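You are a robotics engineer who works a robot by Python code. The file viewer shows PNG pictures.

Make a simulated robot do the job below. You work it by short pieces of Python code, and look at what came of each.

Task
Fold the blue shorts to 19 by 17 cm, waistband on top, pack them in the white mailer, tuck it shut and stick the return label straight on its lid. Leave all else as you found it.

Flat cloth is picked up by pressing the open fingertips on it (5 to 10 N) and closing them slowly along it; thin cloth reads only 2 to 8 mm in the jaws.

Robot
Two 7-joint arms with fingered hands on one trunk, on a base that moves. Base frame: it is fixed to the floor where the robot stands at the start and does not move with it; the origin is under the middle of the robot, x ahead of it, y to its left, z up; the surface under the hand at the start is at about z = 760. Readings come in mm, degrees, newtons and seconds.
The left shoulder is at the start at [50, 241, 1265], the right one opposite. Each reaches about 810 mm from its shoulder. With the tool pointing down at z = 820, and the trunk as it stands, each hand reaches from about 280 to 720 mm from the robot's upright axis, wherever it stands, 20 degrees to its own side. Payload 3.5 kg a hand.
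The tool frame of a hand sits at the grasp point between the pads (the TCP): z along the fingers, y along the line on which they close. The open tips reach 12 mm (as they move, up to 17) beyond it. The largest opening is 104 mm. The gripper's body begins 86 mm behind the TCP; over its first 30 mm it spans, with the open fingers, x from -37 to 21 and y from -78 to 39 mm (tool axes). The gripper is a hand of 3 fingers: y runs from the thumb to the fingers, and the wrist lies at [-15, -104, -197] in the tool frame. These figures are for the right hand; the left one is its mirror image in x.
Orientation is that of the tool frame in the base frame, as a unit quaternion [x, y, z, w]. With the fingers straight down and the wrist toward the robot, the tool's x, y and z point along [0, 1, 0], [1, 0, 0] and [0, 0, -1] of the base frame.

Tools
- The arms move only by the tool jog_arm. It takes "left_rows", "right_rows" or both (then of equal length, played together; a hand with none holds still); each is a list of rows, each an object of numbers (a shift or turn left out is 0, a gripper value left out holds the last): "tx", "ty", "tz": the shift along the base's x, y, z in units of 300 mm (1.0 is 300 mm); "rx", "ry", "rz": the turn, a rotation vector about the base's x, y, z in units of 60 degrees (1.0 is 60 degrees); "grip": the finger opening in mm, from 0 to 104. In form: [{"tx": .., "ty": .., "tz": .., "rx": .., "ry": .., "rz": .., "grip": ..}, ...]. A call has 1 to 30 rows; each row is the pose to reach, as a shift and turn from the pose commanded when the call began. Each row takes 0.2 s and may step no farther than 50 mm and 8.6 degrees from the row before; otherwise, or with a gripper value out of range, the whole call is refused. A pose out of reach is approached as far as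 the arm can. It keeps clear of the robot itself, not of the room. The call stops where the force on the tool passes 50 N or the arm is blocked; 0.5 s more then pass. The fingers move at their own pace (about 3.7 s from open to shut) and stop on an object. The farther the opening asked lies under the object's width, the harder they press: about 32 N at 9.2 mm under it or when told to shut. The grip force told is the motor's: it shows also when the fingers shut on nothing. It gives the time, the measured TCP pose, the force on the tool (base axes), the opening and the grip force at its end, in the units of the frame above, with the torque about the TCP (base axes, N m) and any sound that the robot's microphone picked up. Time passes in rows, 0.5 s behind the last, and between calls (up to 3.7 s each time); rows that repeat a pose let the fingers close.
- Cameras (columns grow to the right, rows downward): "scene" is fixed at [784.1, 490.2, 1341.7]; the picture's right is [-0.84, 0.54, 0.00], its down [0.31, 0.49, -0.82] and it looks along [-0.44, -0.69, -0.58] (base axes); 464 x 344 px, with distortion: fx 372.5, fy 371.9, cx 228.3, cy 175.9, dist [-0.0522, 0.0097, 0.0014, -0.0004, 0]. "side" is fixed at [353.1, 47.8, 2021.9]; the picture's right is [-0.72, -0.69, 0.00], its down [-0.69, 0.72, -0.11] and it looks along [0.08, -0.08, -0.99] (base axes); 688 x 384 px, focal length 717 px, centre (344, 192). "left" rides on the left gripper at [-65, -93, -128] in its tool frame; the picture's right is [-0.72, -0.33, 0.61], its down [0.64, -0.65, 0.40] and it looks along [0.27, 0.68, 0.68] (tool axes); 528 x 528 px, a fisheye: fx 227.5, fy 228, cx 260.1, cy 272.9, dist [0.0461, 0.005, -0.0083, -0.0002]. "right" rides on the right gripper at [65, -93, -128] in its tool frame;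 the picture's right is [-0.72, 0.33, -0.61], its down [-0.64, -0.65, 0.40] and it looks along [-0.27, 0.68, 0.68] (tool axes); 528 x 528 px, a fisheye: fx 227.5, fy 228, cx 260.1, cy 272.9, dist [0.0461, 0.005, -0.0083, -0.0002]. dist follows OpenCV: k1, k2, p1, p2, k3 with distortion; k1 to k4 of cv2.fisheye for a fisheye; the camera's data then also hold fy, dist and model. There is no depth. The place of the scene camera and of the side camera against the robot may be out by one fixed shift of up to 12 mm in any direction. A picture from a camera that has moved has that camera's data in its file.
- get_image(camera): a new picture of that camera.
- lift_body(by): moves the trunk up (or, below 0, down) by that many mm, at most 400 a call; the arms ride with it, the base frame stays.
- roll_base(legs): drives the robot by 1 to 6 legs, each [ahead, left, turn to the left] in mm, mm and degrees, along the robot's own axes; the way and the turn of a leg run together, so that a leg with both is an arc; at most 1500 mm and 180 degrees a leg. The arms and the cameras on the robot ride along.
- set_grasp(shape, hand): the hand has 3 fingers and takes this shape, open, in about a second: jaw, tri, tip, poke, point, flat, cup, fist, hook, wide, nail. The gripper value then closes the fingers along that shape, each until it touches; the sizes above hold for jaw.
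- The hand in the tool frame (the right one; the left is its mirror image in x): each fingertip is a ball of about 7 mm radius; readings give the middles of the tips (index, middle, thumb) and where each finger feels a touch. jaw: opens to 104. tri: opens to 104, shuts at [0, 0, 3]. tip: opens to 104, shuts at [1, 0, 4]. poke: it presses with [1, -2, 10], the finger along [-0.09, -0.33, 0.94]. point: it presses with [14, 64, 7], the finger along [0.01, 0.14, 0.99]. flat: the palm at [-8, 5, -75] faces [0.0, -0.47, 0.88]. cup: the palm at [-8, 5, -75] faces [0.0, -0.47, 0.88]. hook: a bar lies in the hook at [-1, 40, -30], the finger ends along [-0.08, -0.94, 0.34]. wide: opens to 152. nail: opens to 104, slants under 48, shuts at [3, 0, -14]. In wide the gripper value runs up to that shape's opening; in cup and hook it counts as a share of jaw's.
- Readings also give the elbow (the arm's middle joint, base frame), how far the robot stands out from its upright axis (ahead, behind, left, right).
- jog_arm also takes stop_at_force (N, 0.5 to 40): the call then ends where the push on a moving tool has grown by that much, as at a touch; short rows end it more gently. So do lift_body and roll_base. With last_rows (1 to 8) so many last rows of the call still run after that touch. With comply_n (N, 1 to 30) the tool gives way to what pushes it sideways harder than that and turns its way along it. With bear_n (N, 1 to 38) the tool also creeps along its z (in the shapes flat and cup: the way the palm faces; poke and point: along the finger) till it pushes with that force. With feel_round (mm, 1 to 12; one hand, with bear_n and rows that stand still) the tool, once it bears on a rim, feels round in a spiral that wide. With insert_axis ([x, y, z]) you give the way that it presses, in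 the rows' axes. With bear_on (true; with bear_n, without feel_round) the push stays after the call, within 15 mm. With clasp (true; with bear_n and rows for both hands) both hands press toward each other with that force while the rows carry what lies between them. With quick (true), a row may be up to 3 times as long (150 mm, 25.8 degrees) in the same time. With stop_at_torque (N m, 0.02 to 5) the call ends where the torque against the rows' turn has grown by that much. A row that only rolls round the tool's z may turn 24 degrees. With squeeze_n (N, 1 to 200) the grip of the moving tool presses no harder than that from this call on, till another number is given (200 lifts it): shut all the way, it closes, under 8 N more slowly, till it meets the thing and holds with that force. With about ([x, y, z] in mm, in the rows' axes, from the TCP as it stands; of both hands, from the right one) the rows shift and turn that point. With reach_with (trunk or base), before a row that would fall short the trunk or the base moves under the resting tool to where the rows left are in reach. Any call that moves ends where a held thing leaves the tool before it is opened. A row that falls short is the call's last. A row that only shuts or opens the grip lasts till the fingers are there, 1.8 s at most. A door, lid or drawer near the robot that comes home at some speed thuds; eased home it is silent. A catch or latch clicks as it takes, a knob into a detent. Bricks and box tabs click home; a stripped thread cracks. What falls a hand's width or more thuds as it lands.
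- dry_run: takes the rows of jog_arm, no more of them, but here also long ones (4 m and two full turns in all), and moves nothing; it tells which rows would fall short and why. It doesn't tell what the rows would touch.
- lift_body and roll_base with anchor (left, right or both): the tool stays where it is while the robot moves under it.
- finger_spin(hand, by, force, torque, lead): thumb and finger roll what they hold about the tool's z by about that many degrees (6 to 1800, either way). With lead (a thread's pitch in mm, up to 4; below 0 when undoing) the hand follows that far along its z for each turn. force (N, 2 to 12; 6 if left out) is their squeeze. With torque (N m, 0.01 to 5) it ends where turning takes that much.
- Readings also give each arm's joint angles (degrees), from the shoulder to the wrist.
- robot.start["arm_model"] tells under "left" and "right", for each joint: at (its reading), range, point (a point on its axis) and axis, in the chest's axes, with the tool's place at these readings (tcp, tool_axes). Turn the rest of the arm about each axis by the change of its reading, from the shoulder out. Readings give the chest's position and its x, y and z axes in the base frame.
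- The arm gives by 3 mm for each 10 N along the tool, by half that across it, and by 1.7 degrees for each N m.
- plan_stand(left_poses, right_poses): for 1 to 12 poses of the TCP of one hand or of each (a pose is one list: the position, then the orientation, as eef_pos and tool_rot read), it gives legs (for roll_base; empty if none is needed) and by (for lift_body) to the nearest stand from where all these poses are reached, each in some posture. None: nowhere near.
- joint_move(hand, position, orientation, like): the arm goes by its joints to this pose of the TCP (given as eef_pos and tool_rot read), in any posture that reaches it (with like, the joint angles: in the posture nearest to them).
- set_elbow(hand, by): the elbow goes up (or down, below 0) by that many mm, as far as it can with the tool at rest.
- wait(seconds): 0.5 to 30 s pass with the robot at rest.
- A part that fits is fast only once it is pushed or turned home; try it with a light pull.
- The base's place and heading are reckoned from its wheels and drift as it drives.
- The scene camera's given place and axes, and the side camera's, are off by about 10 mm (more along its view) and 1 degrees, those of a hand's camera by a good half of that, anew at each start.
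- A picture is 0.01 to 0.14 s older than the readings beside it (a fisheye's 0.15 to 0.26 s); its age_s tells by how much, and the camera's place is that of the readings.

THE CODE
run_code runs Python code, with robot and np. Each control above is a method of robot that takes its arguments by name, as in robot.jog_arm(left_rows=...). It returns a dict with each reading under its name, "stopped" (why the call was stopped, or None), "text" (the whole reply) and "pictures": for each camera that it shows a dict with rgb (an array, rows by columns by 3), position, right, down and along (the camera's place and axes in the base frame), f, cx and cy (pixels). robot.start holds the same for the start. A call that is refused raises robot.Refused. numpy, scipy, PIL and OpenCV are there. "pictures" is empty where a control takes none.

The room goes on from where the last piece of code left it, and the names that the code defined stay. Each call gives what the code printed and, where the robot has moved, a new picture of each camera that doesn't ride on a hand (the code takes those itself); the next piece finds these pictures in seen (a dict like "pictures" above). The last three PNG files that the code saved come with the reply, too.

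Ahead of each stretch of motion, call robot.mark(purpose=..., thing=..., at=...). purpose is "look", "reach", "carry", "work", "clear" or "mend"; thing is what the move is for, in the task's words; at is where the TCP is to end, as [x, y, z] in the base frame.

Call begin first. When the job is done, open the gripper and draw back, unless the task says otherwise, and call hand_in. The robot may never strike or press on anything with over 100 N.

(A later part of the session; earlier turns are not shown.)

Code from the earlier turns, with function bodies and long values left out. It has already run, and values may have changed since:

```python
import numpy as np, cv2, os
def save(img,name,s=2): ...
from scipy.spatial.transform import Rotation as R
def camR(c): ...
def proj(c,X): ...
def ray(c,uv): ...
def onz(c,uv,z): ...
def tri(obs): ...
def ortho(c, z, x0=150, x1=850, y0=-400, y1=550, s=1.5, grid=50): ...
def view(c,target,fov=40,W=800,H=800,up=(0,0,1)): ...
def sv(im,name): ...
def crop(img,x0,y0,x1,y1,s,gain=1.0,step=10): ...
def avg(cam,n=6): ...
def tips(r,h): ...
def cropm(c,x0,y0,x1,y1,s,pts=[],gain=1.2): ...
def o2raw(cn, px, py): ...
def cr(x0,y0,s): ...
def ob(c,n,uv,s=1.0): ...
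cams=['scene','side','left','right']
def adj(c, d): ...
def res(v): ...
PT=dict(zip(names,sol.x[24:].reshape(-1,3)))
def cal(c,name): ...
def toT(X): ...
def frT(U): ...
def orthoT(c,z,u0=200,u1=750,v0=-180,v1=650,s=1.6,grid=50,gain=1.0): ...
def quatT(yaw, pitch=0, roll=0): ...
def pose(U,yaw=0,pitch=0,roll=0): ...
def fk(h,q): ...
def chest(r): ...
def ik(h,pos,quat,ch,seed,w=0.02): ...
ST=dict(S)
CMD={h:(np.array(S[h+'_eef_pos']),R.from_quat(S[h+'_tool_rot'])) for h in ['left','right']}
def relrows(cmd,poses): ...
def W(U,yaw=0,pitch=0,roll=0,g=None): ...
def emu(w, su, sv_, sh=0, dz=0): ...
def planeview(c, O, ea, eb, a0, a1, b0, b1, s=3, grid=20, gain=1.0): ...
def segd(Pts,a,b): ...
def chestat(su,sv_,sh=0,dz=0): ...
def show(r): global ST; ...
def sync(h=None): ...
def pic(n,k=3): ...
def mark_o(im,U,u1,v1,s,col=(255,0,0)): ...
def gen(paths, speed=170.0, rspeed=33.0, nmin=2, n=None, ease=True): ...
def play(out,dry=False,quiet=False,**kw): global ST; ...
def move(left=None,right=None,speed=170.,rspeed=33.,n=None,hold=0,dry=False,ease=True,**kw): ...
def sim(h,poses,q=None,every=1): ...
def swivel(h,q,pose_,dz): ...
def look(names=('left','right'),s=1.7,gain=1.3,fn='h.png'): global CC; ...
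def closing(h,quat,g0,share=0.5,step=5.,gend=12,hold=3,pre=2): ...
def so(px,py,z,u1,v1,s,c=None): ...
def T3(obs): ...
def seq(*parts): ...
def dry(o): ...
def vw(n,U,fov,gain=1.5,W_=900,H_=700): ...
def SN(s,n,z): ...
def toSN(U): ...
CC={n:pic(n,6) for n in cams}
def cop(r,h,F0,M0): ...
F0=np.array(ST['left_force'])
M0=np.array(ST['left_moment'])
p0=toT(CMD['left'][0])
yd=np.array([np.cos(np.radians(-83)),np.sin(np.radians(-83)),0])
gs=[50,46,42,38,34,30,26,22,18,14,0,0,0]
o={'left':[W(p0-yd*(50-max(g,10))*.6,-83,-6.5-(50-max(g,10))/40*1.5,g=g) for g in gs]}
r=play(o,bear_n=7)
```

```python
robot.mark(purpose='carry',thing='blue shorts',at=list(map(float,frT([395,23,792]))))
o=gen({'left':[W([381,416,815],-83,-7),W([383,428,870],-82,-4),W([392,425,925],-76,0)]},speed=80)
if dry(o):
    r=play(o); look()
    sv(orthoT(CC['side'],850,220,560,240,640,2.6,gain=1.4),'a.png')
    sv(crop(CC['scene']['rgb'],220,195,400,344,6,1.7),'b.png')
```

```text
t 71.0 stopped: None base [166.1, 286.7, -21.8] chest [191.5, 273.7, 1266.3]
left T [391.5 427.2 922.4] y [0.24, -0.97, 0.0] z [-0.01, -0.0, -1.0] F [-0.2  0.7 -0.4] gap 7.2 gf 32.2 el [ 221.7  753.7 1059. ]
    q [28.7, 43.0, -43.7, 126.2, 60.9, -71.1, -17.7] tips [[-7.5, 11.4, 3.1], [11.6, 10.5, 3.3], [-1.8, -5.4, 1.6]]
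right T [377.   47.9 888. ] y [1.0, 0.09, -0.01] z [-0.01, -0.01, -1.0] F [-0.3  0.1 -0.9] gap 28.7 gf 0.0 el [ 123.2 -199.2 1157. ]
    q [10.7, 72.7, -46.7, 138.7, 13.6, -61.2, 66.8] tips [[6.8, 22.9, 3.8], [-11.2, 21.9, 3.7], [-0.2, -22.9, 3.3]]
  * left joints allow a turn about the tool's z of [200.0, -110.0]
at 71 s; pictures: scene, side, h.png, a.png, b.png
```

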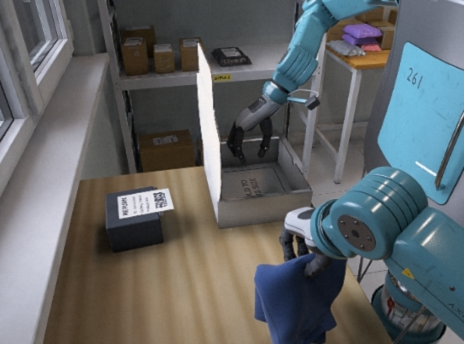

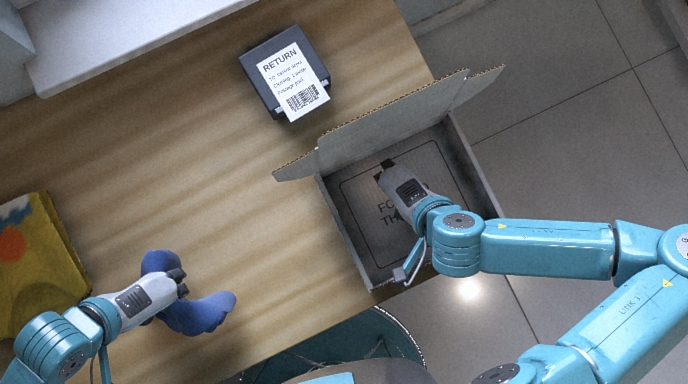

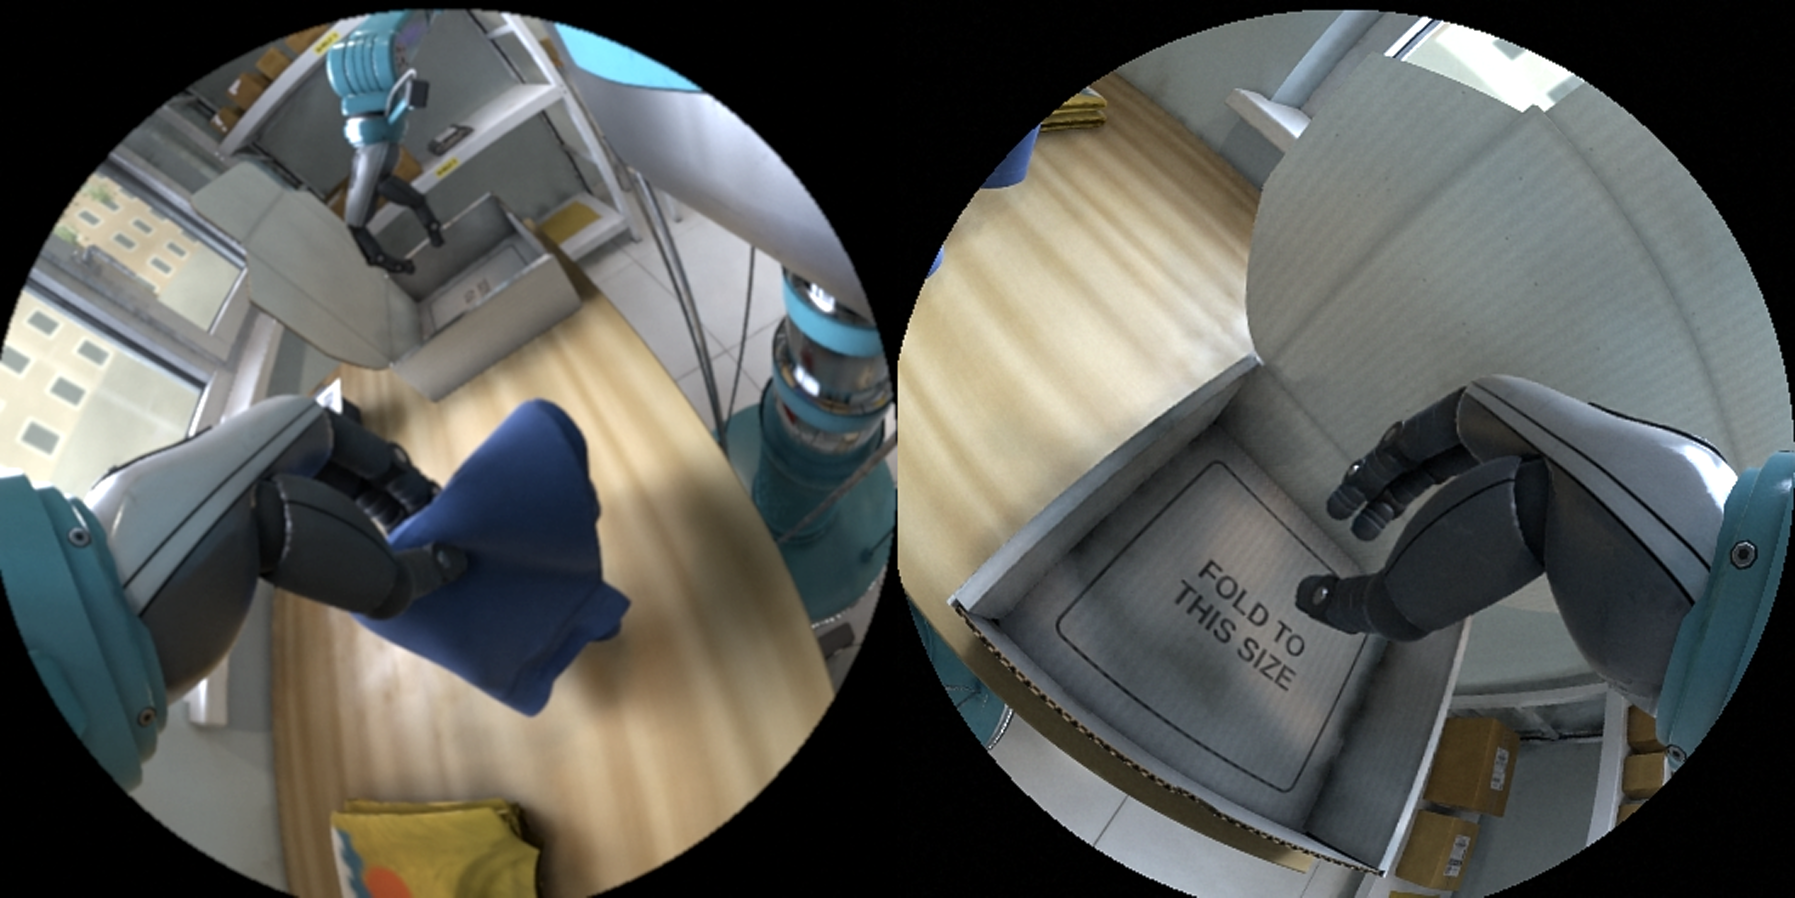

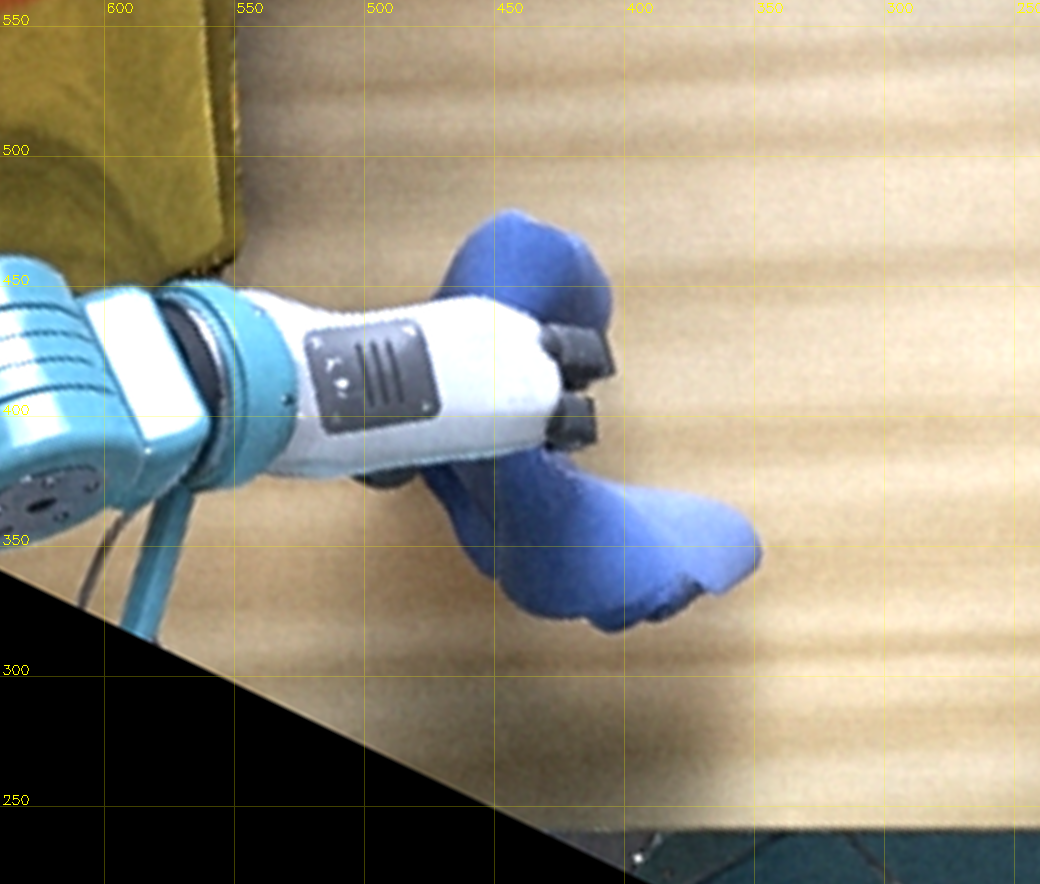

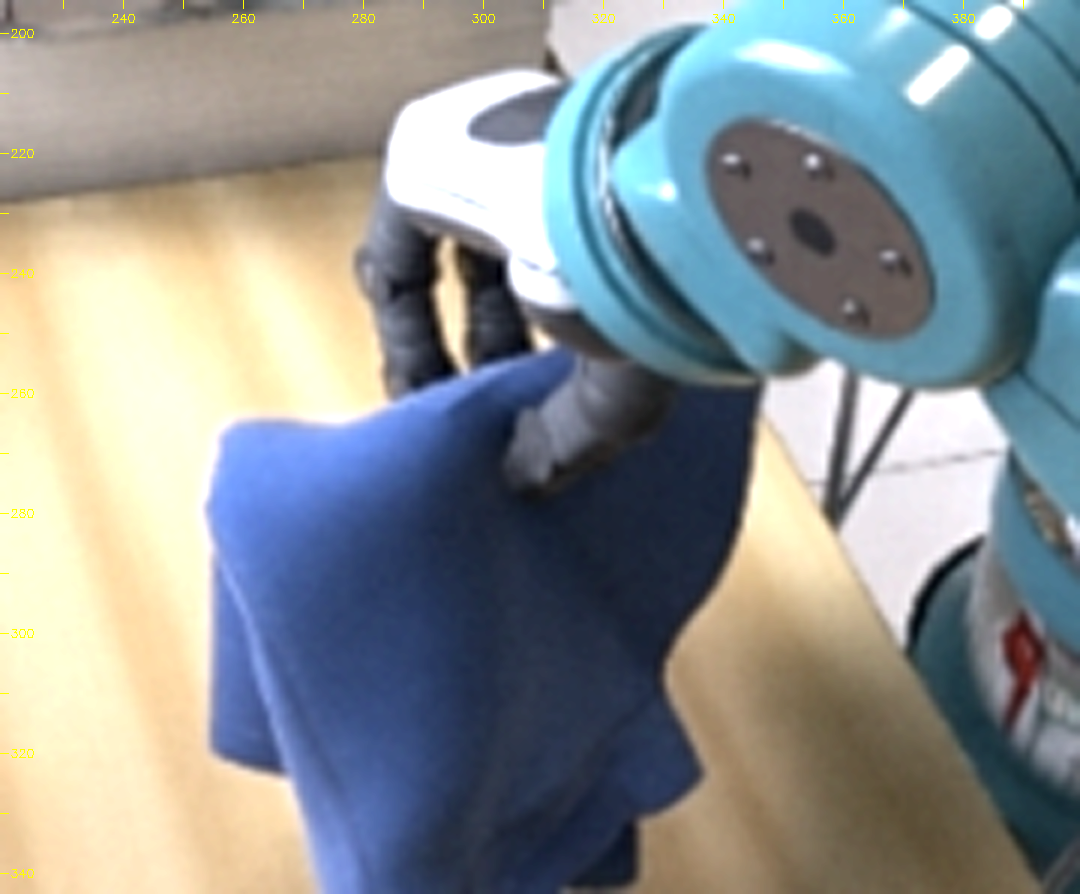

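```python
sync()
o=gen({'left':[W([410,400,975],-45,0),W([425,345,1008],0,0)]},speed=110,rspeed=30)
if dry(o):
    r=play(o,quiet=True)
    x,y,hd=r['robot x, y, heading']; Rb=R.from_euler('z',hd,degrees=True)
    cur=np.array([x,y,0.]); mid=frT([-55,200,0]); end=frT([-90,23,0])
    l1=Rb.inv().apply(mid-cur); l2=Rb.inv().apply(end-mid)
    print(l1,l2)
    r=robot.roll_base(legs=[[float(l1[0]),float(l1[1]),0],[float(l2[0]),float(l2[1]),0.9]]); show(r); sync()
    print(toT(r['robot x, y, heading'][:2]+[0]))
    look()
    sv(crop(CC['scene']['rgb'],180,20,400,240,5,1.4),'b.png')
```

```text
[-105.9 -128.8    0. ] [ -32.2 -177.5    0. ]
t 80.5 stopped: None base [-82.1, 51.1, -20.8] chest [-48.5, 39.9, 1266.6]
left T [ 284.4   45.8 1008.1] y [1.0, 0.02, -0.0] z [-0.0, -0.0, -1.0] F [-0.1 -0.4 -0.4] gap 6.9 gf 31.8 el [ 220.3  322.8 1122. ]
    q [64.7, 17.2, -77.1, 128.6, 29.1, -114.8, 90.0] tips [[-7.5, 11.4, 3.1], [11.3, 11.2, 4.6], [0.4, -5.8, 0.9]]
right T [ 240.3 -251.6  887.8] y [0.99, 0.11, -0.01] z [-0.01, -0.01, -1.0] F [-0.1  0.1 -0.2] gap 28.7 gf 0.1 el [  -9.7 -501.5 1157. ]
    q [10.7, 72.6, -46.8, 138.7, 13.5, -61.2, 66.8] tips [[6.8, 22.9, 3.8], [-11.2, 21.9, 3.7], [-0.2, -22.9, 3.3]]
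[-94.9  18.4   0. ]
at 81 s; pictures: scene, side, h.png, b.png
```

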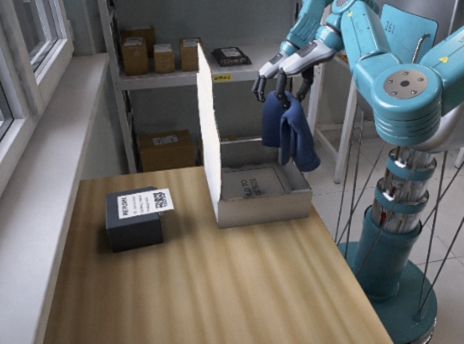

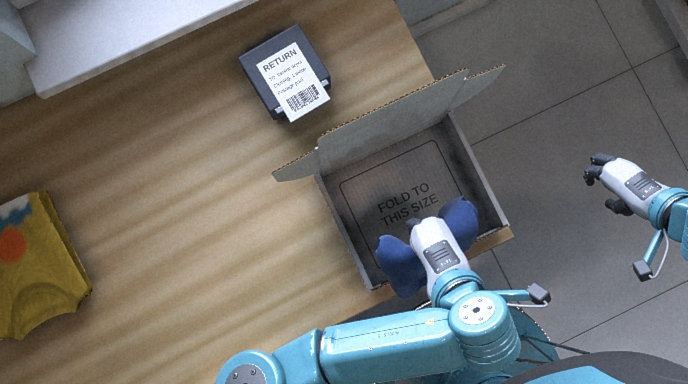

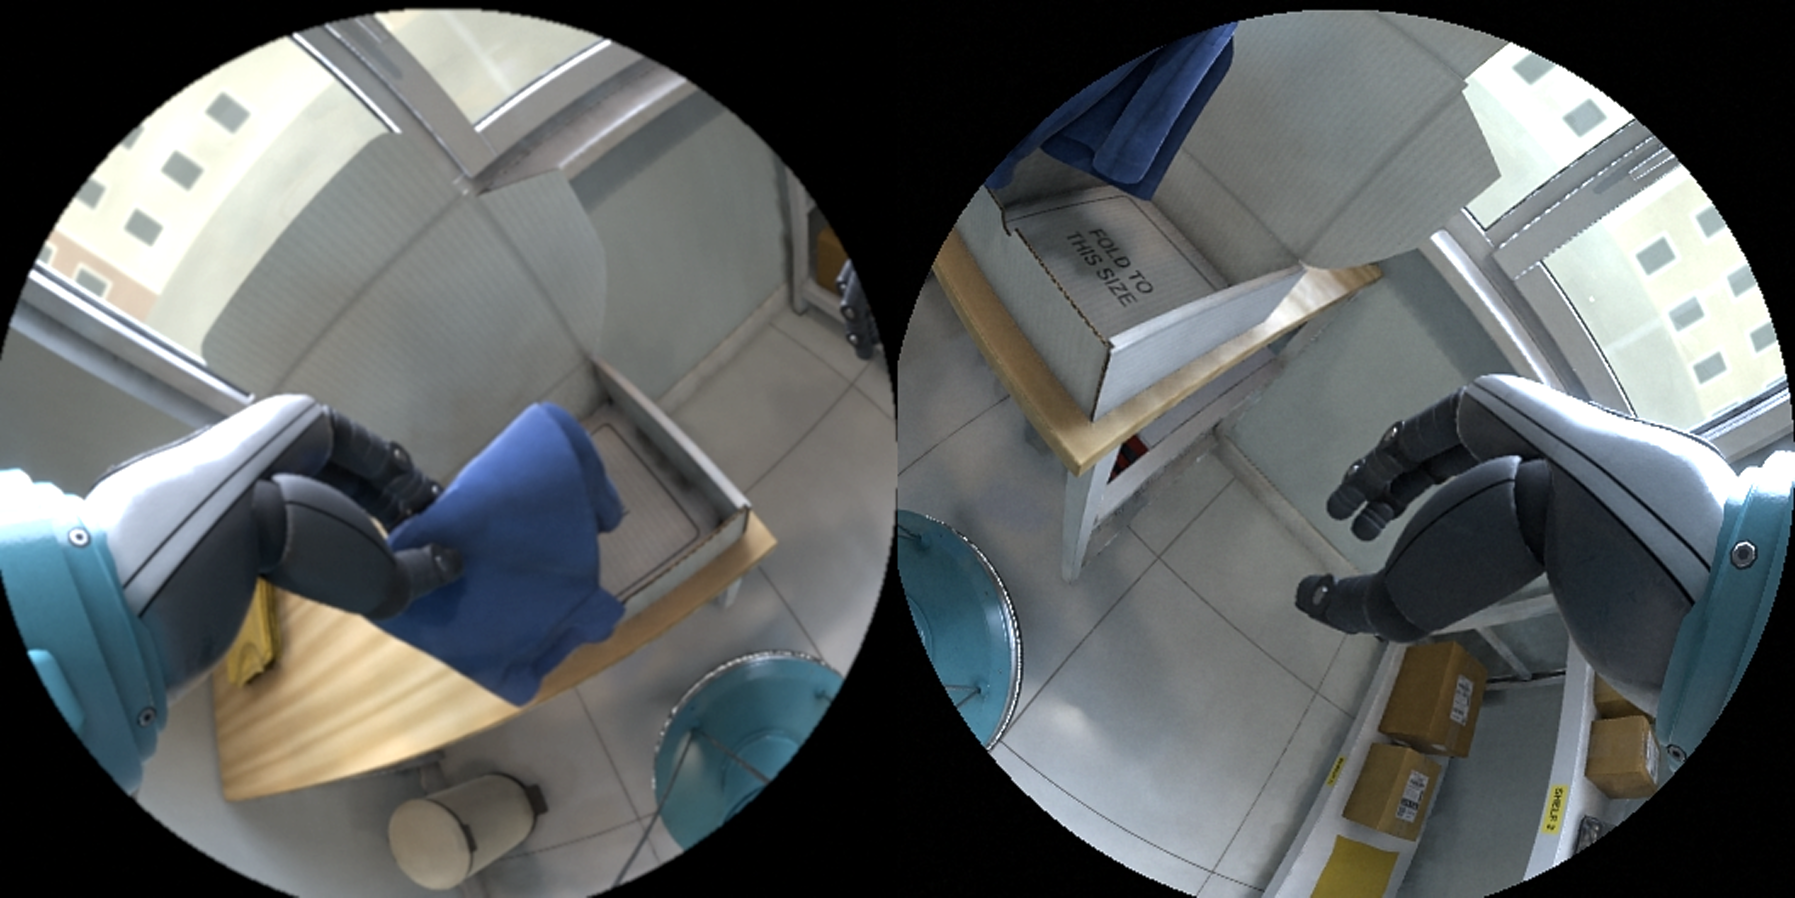

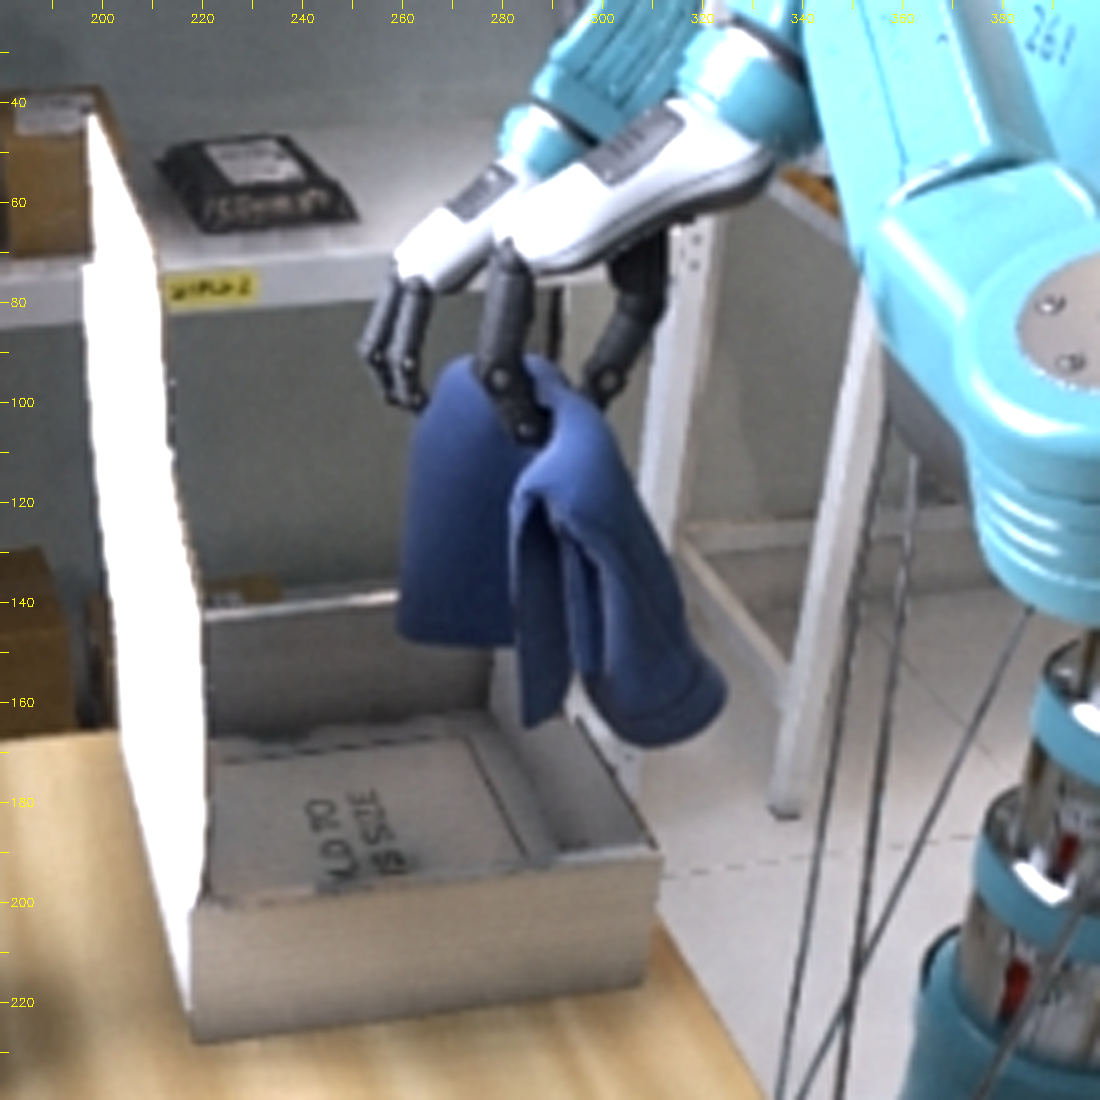

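```python
CC={n:pic(n,5) for n in cams}
def vmark(v,pts,col=(255,0,0)):
    im=v['rgb'].copy()
    for X in pts:
        u_,v_=proj(v,X)
        if np.isfinite(u_): cv2.drawMarker(im,(int(round(u_)),int(round(v_))),col,cv2.MARKER_CROSS,14,1)
    return im
BP=[PT[k] for k in ['FRt','BRt','BLt','FLt','FLb','tc','pTL','pTR','pBR','pBL']]
v1=vw('right',[340,-40,840],85,1.3,950,800); v2=vw('left',[340,-40,830],65,1.5,950,800)
sv(np.hstack([vmark(v1,BP),vmark(v2,BP)]),'a.png')
sv(orthoT(CC['side'],900,180,520,-130,200,3,grid=20,gain=1.5),'b.png')
```

```text
at 85 s; pictures: a.png, b.png
```

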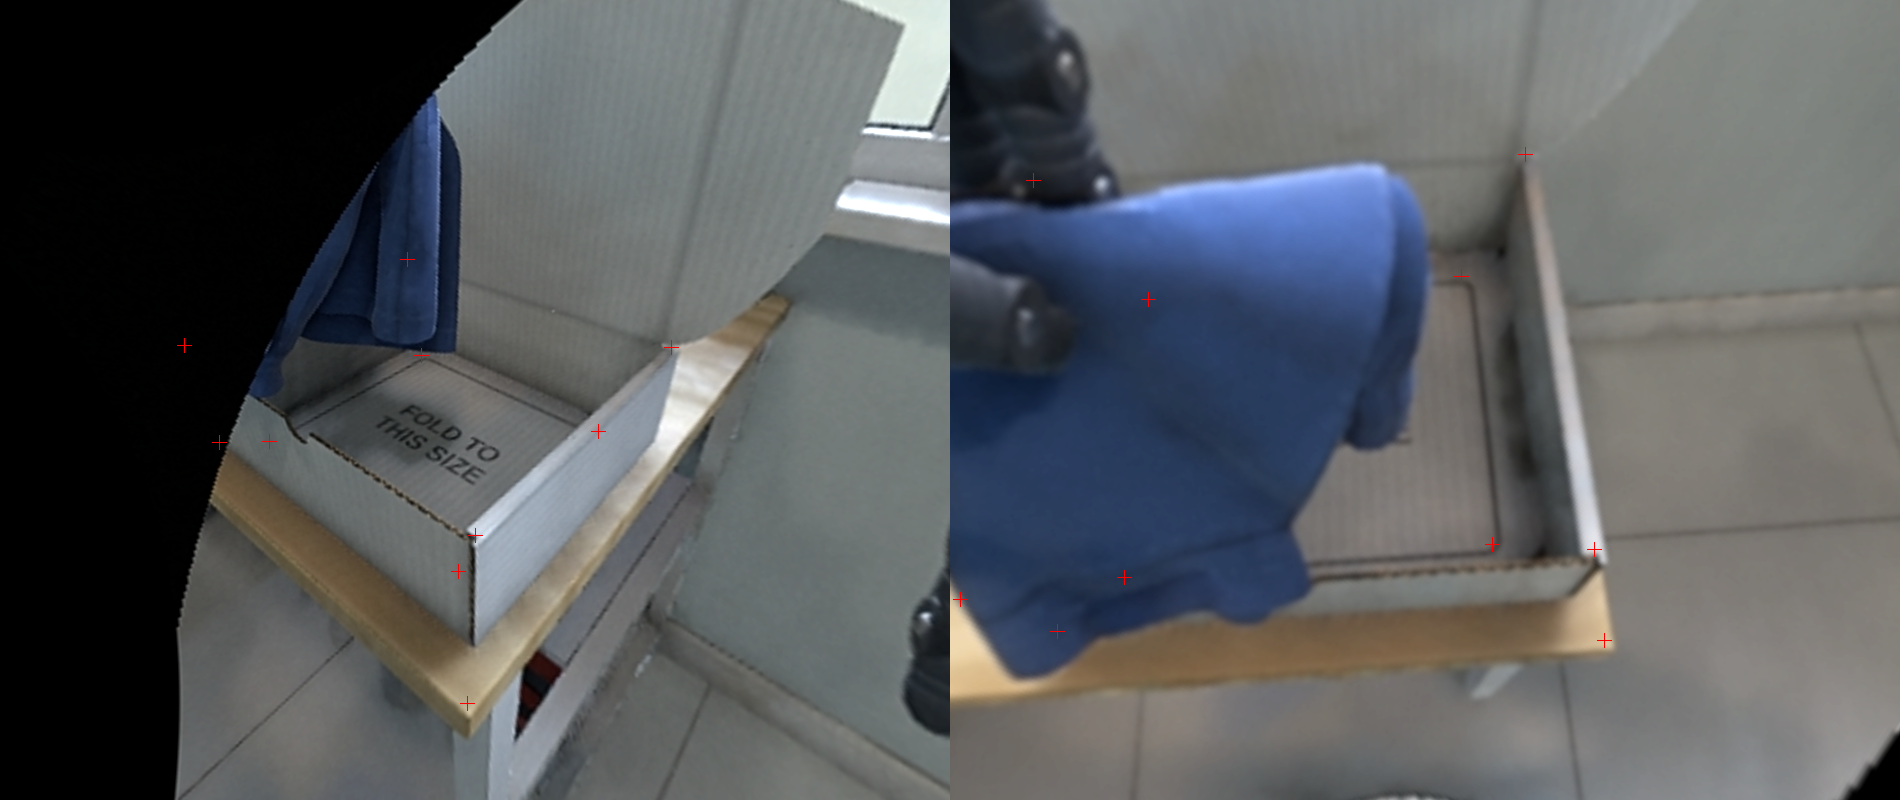

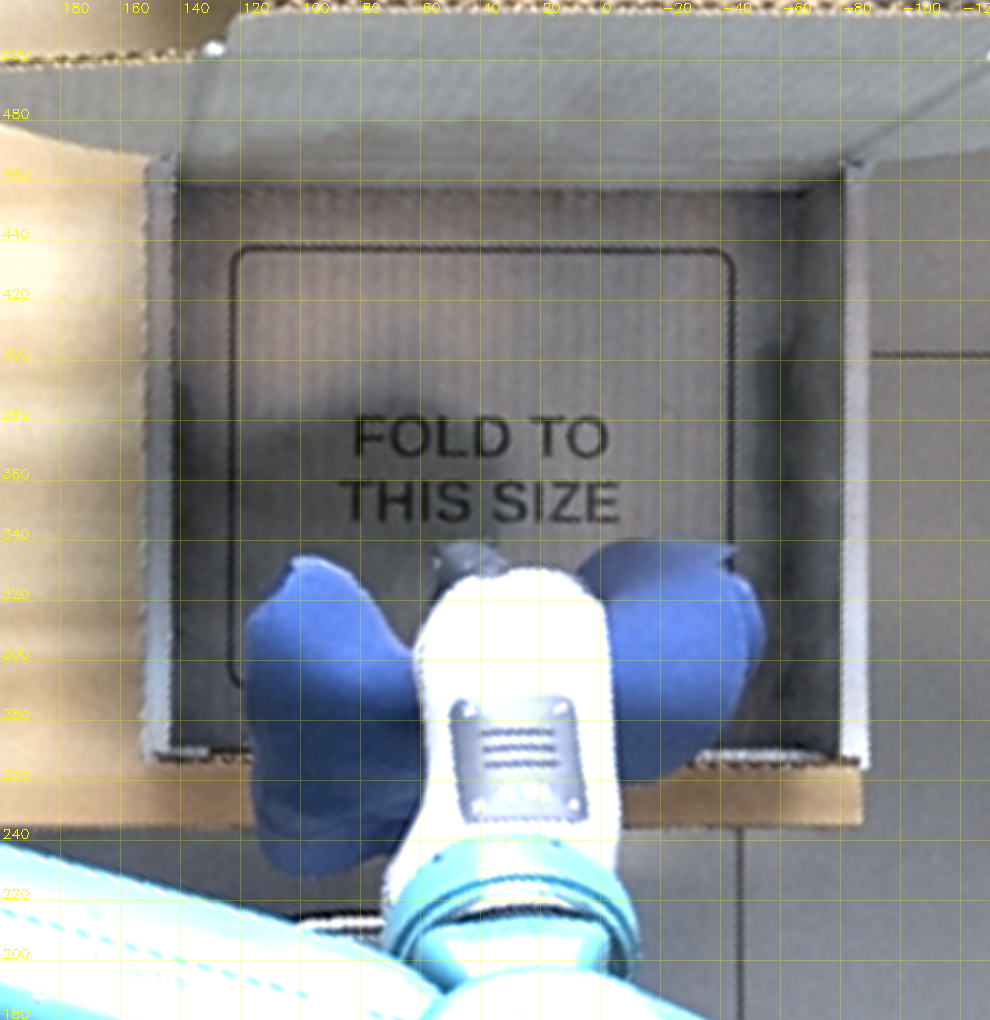

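```python
sync()
Lp=[W([332,36,1000],0,-2),W([345,34,970],0,-7),W([357,33,930],0,-16),W([368,33,885],0,-26)]
Lq=[W([380,33,845],0,-33),W([390,33,815],0,-35),W([394,33,793],0,-33)]
robot.mark(purpose='carry',thing='blue shorts',at=list(map(float,Lq[-1][0])))
if dry(gen({'left':Lp+Lq},speed=80)):
    r=play(gen({'left':Lp},speed=80)); look()
    sv(crop(CC['scene']['rgb'],180,70,340,240,6,1.5),'b.png')
    sv(orthoT(CC['side'],800,220,520,-130,200,3,grid=20,gain=1.5),'a.png')
```

```text
t 88.0 stopped: None base [-82.4, 50.7, -20.8] chest [-48.4, 39.9, 1266.7]
left T [368.3  33.7 884.2] y [0.9, 0.0, -0.44] z [-0.44, 0.0, -0.9] F [-0.2 -1.1  0.3] gap 4.0 gf 31.8 el [ 226.4  293.  1123. ]
    q [65.6, 11.6, -78.8, 80.6, 51.0, -85.4, 66.9] tips [[-6.4, 10.1, 4.2], [11.1, 10.7, 2.8], [0.1, -6.8, 2.3]]
right T [ 240.4 -251.7  887.9] y [0.99, 0.11, -0.01] z [-0.01, -0.01, -1.0] F [ 0.2 -0.3  0.3] gap 28.7 gf 0.1 el [  -9.4 -502.5 1158. ]
    q [10.7, 72.6, -46.8, 138.6, 13.5, -61.2, 66.8] tips [[6.8, 22.9, 3.8], [-11.2, 21.9, 3.7], [-0.2, -22.9, 3.3]]
  * left joints allow a turn about the tool's z of [100.0, -70.0]
at 88 s; pictures: scene, side, h.png, b.png, a.png
```

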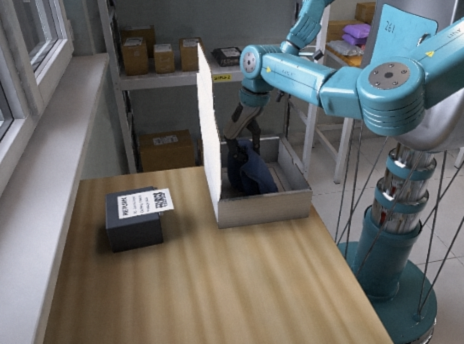

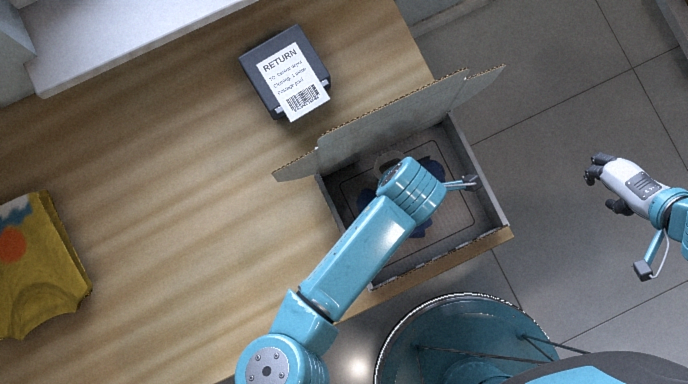

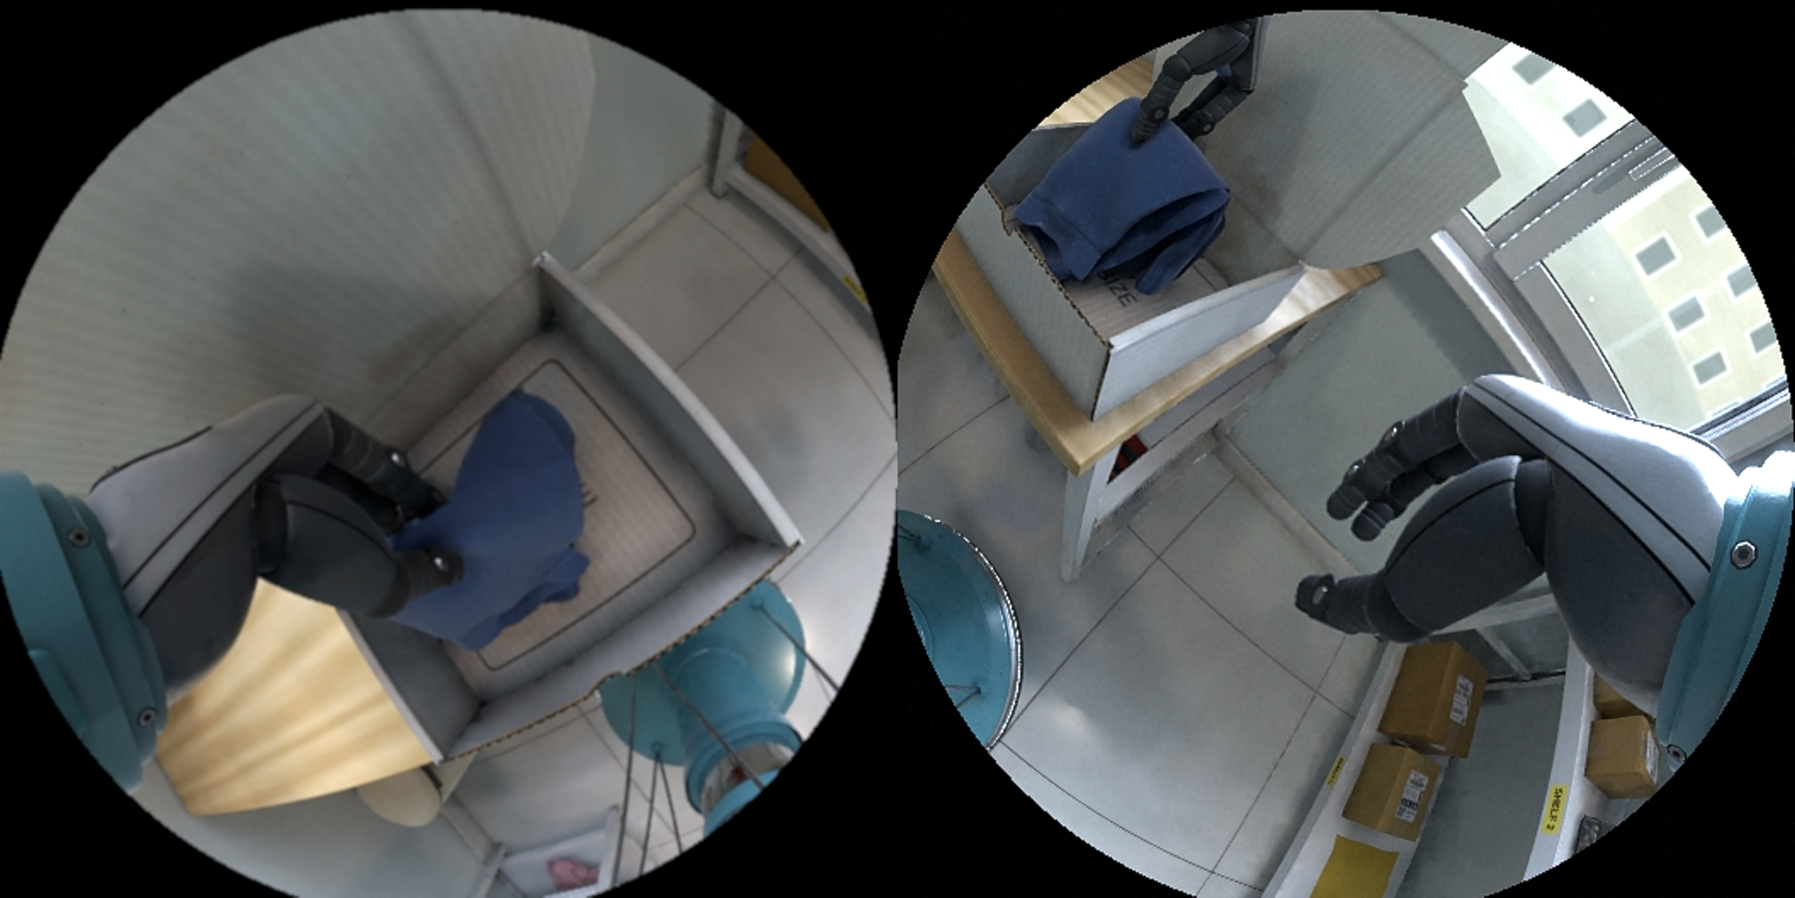

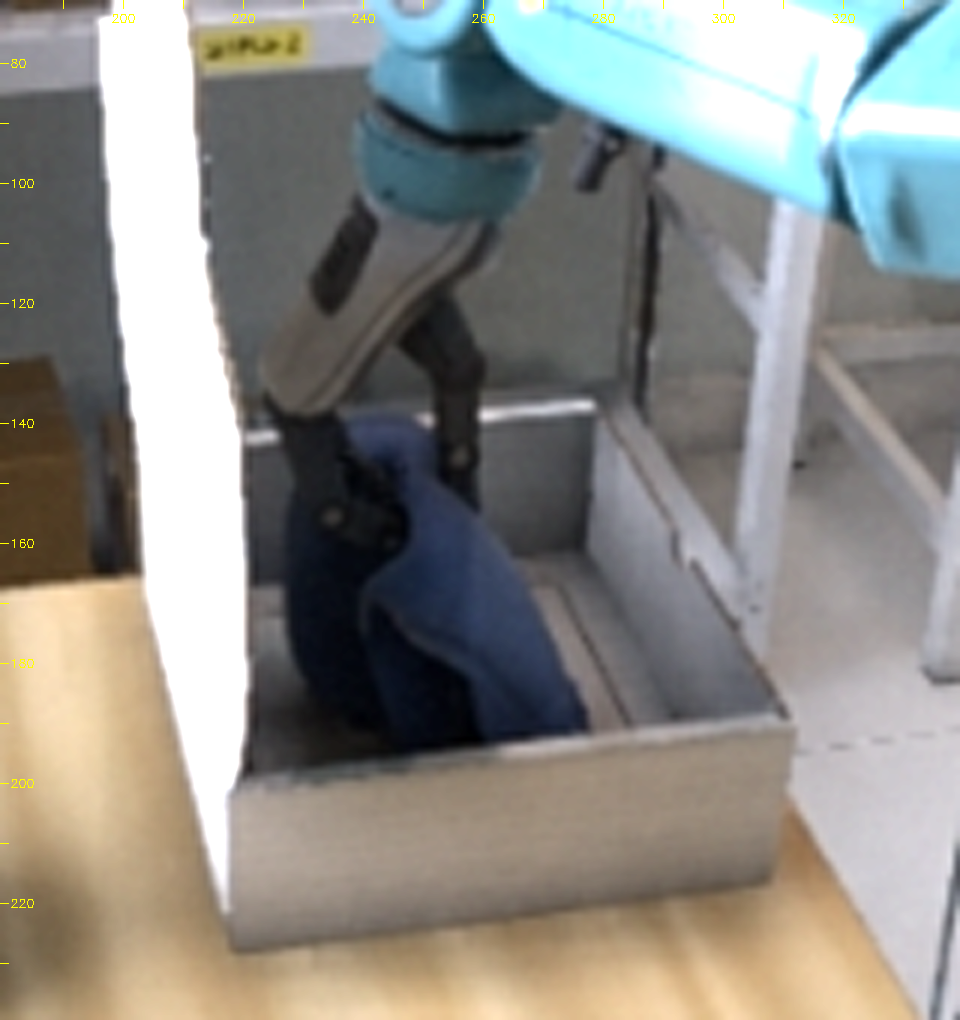

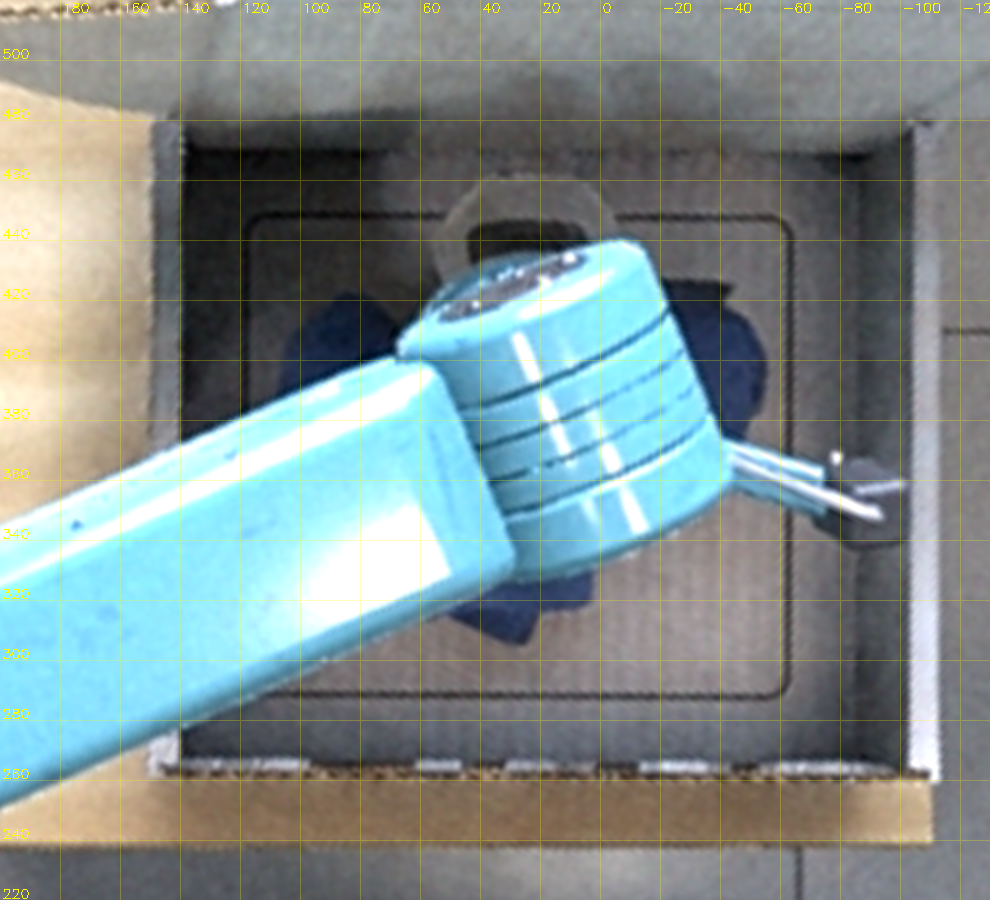

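```python
CC={n:pic(n,5) for n in cams}
v1=vw('right',[370,20,820],50,2.2,950,800); v2=vw('left',[365,20,810],70,2.0,950,800)
sv(np.hstack([v1['rgb'],v2['rgb']]),'a.png')
```

```text
at 88 s; pictures: a.png
```

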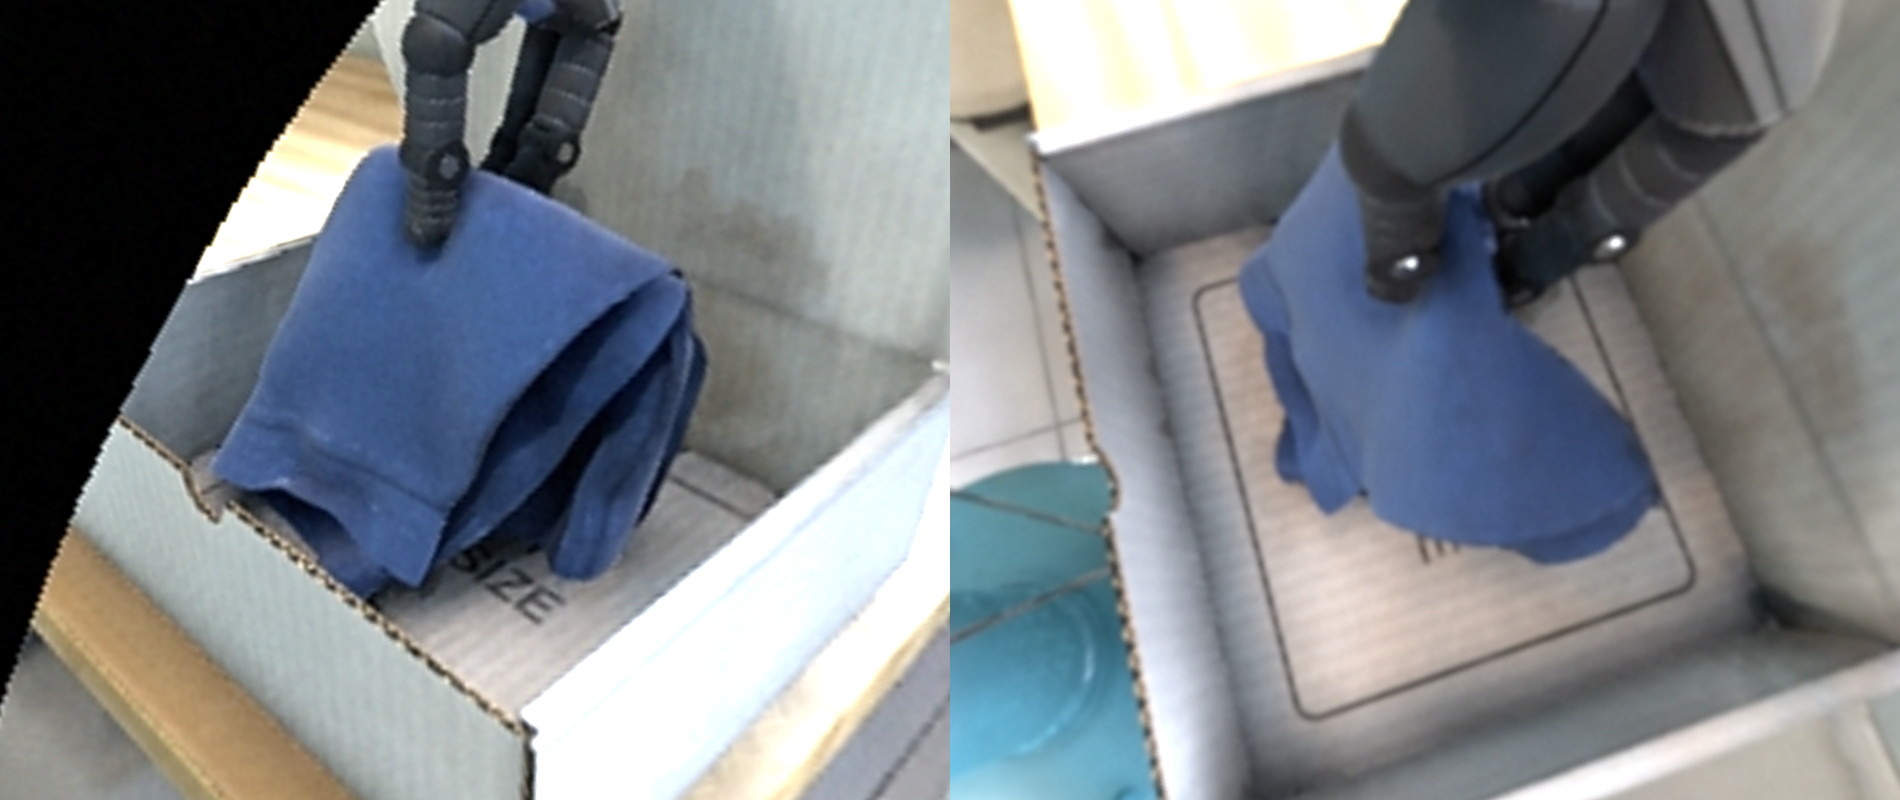

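```python
for n,a,b in [('waist R',(420,586),(378,513)),('waist L',(212,468),(290,275)),('inner waist',(350,600),(335,478)),('hem R',(585,578),(610,562)),('fold R',(683,272),(690,455))]:
    print(n,T3([(v1,a),(v2,b)]))
```

```text
waist R (array([318.1,  -3.4, 780.3]), [0.8, 0.8])
waist L (array([311. , 107.1, 776.7]), [0.6, 0.6])
inner waist (array([304.6,  17.4, 769.6]), [0.6, 0.6])
hem R (array([387.5, -39.2, 763.6]), [14.8, 14.8])
fold R (array([409. , -30.6, 873.1]), [4.0, 4.0])
at 88 s; pictures: none, as the robot has not moved
```

```python
sync()
Lp=[W([352,32,896],0,-26),W([328,31,892],0,-24),W([330,31,872],0,-22),W([358,31,862],0,-18),W([388,31,843],0,-12),W([410,31,818],0,-5),W([421,31,795],0,0)]
o=gen({'left':Lp},speed=70)
if dry(o):
    r=play(o); look()
    v1=vw('right',[370,20,800],50,2.2,950,800); v2=vw('left',[365,20,780],85,2.0,950,800)
    sv(np.hstack([v1['rgb'],v2['rgb']]),'b.png')
    sv(orthoT(CC['side'],775,220,520,-130,200,3,grid=20,gain=1.7),'a.png')
```

```text
t 91.2 stopped: None base [-82.4, 50.7, -20.8] chest [-48.4, 40.0, 1265.9]
left T [421.1  30.8 795.4] y [1.0, -0.01, -0.0] z [-0.0, -0.0, -1.0] F [-0.2 -0.2  0.6] gap 3.7 gf 32.3 el [ 201.4  285.6 1081. ]
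    q [57.6, 10.2, -89.9, 74.5, 17.6, -65.3, 82.3] tips [[-6.4, 10.1, 4.2], [11.1, 10.0, 3.7], [1.3, -5.7, 2.2]]
right T [ 240.2 -251.5  888.1] y [0.99, 0.11, -0.01] z [-0.01, -0.01, -1.0] F [-0.1 -1.2 -0.1] gap 28.7 gf 0.0 el [  -9.4 -502.4 1157. ]
    q [10.7, 72.7, -46.7, 138.8, 13.6, -61.2, 66.8] tips [[6.8, 22.9, 3.8], [-11.2, 21.9, 3.7], [-0.2, -22.9, 3.3]]
  * left joints allow a turn about the tool's z of [50.0, -60.0]
at 91 s; pictures: scene, side, h.png, b.png, a.png
```

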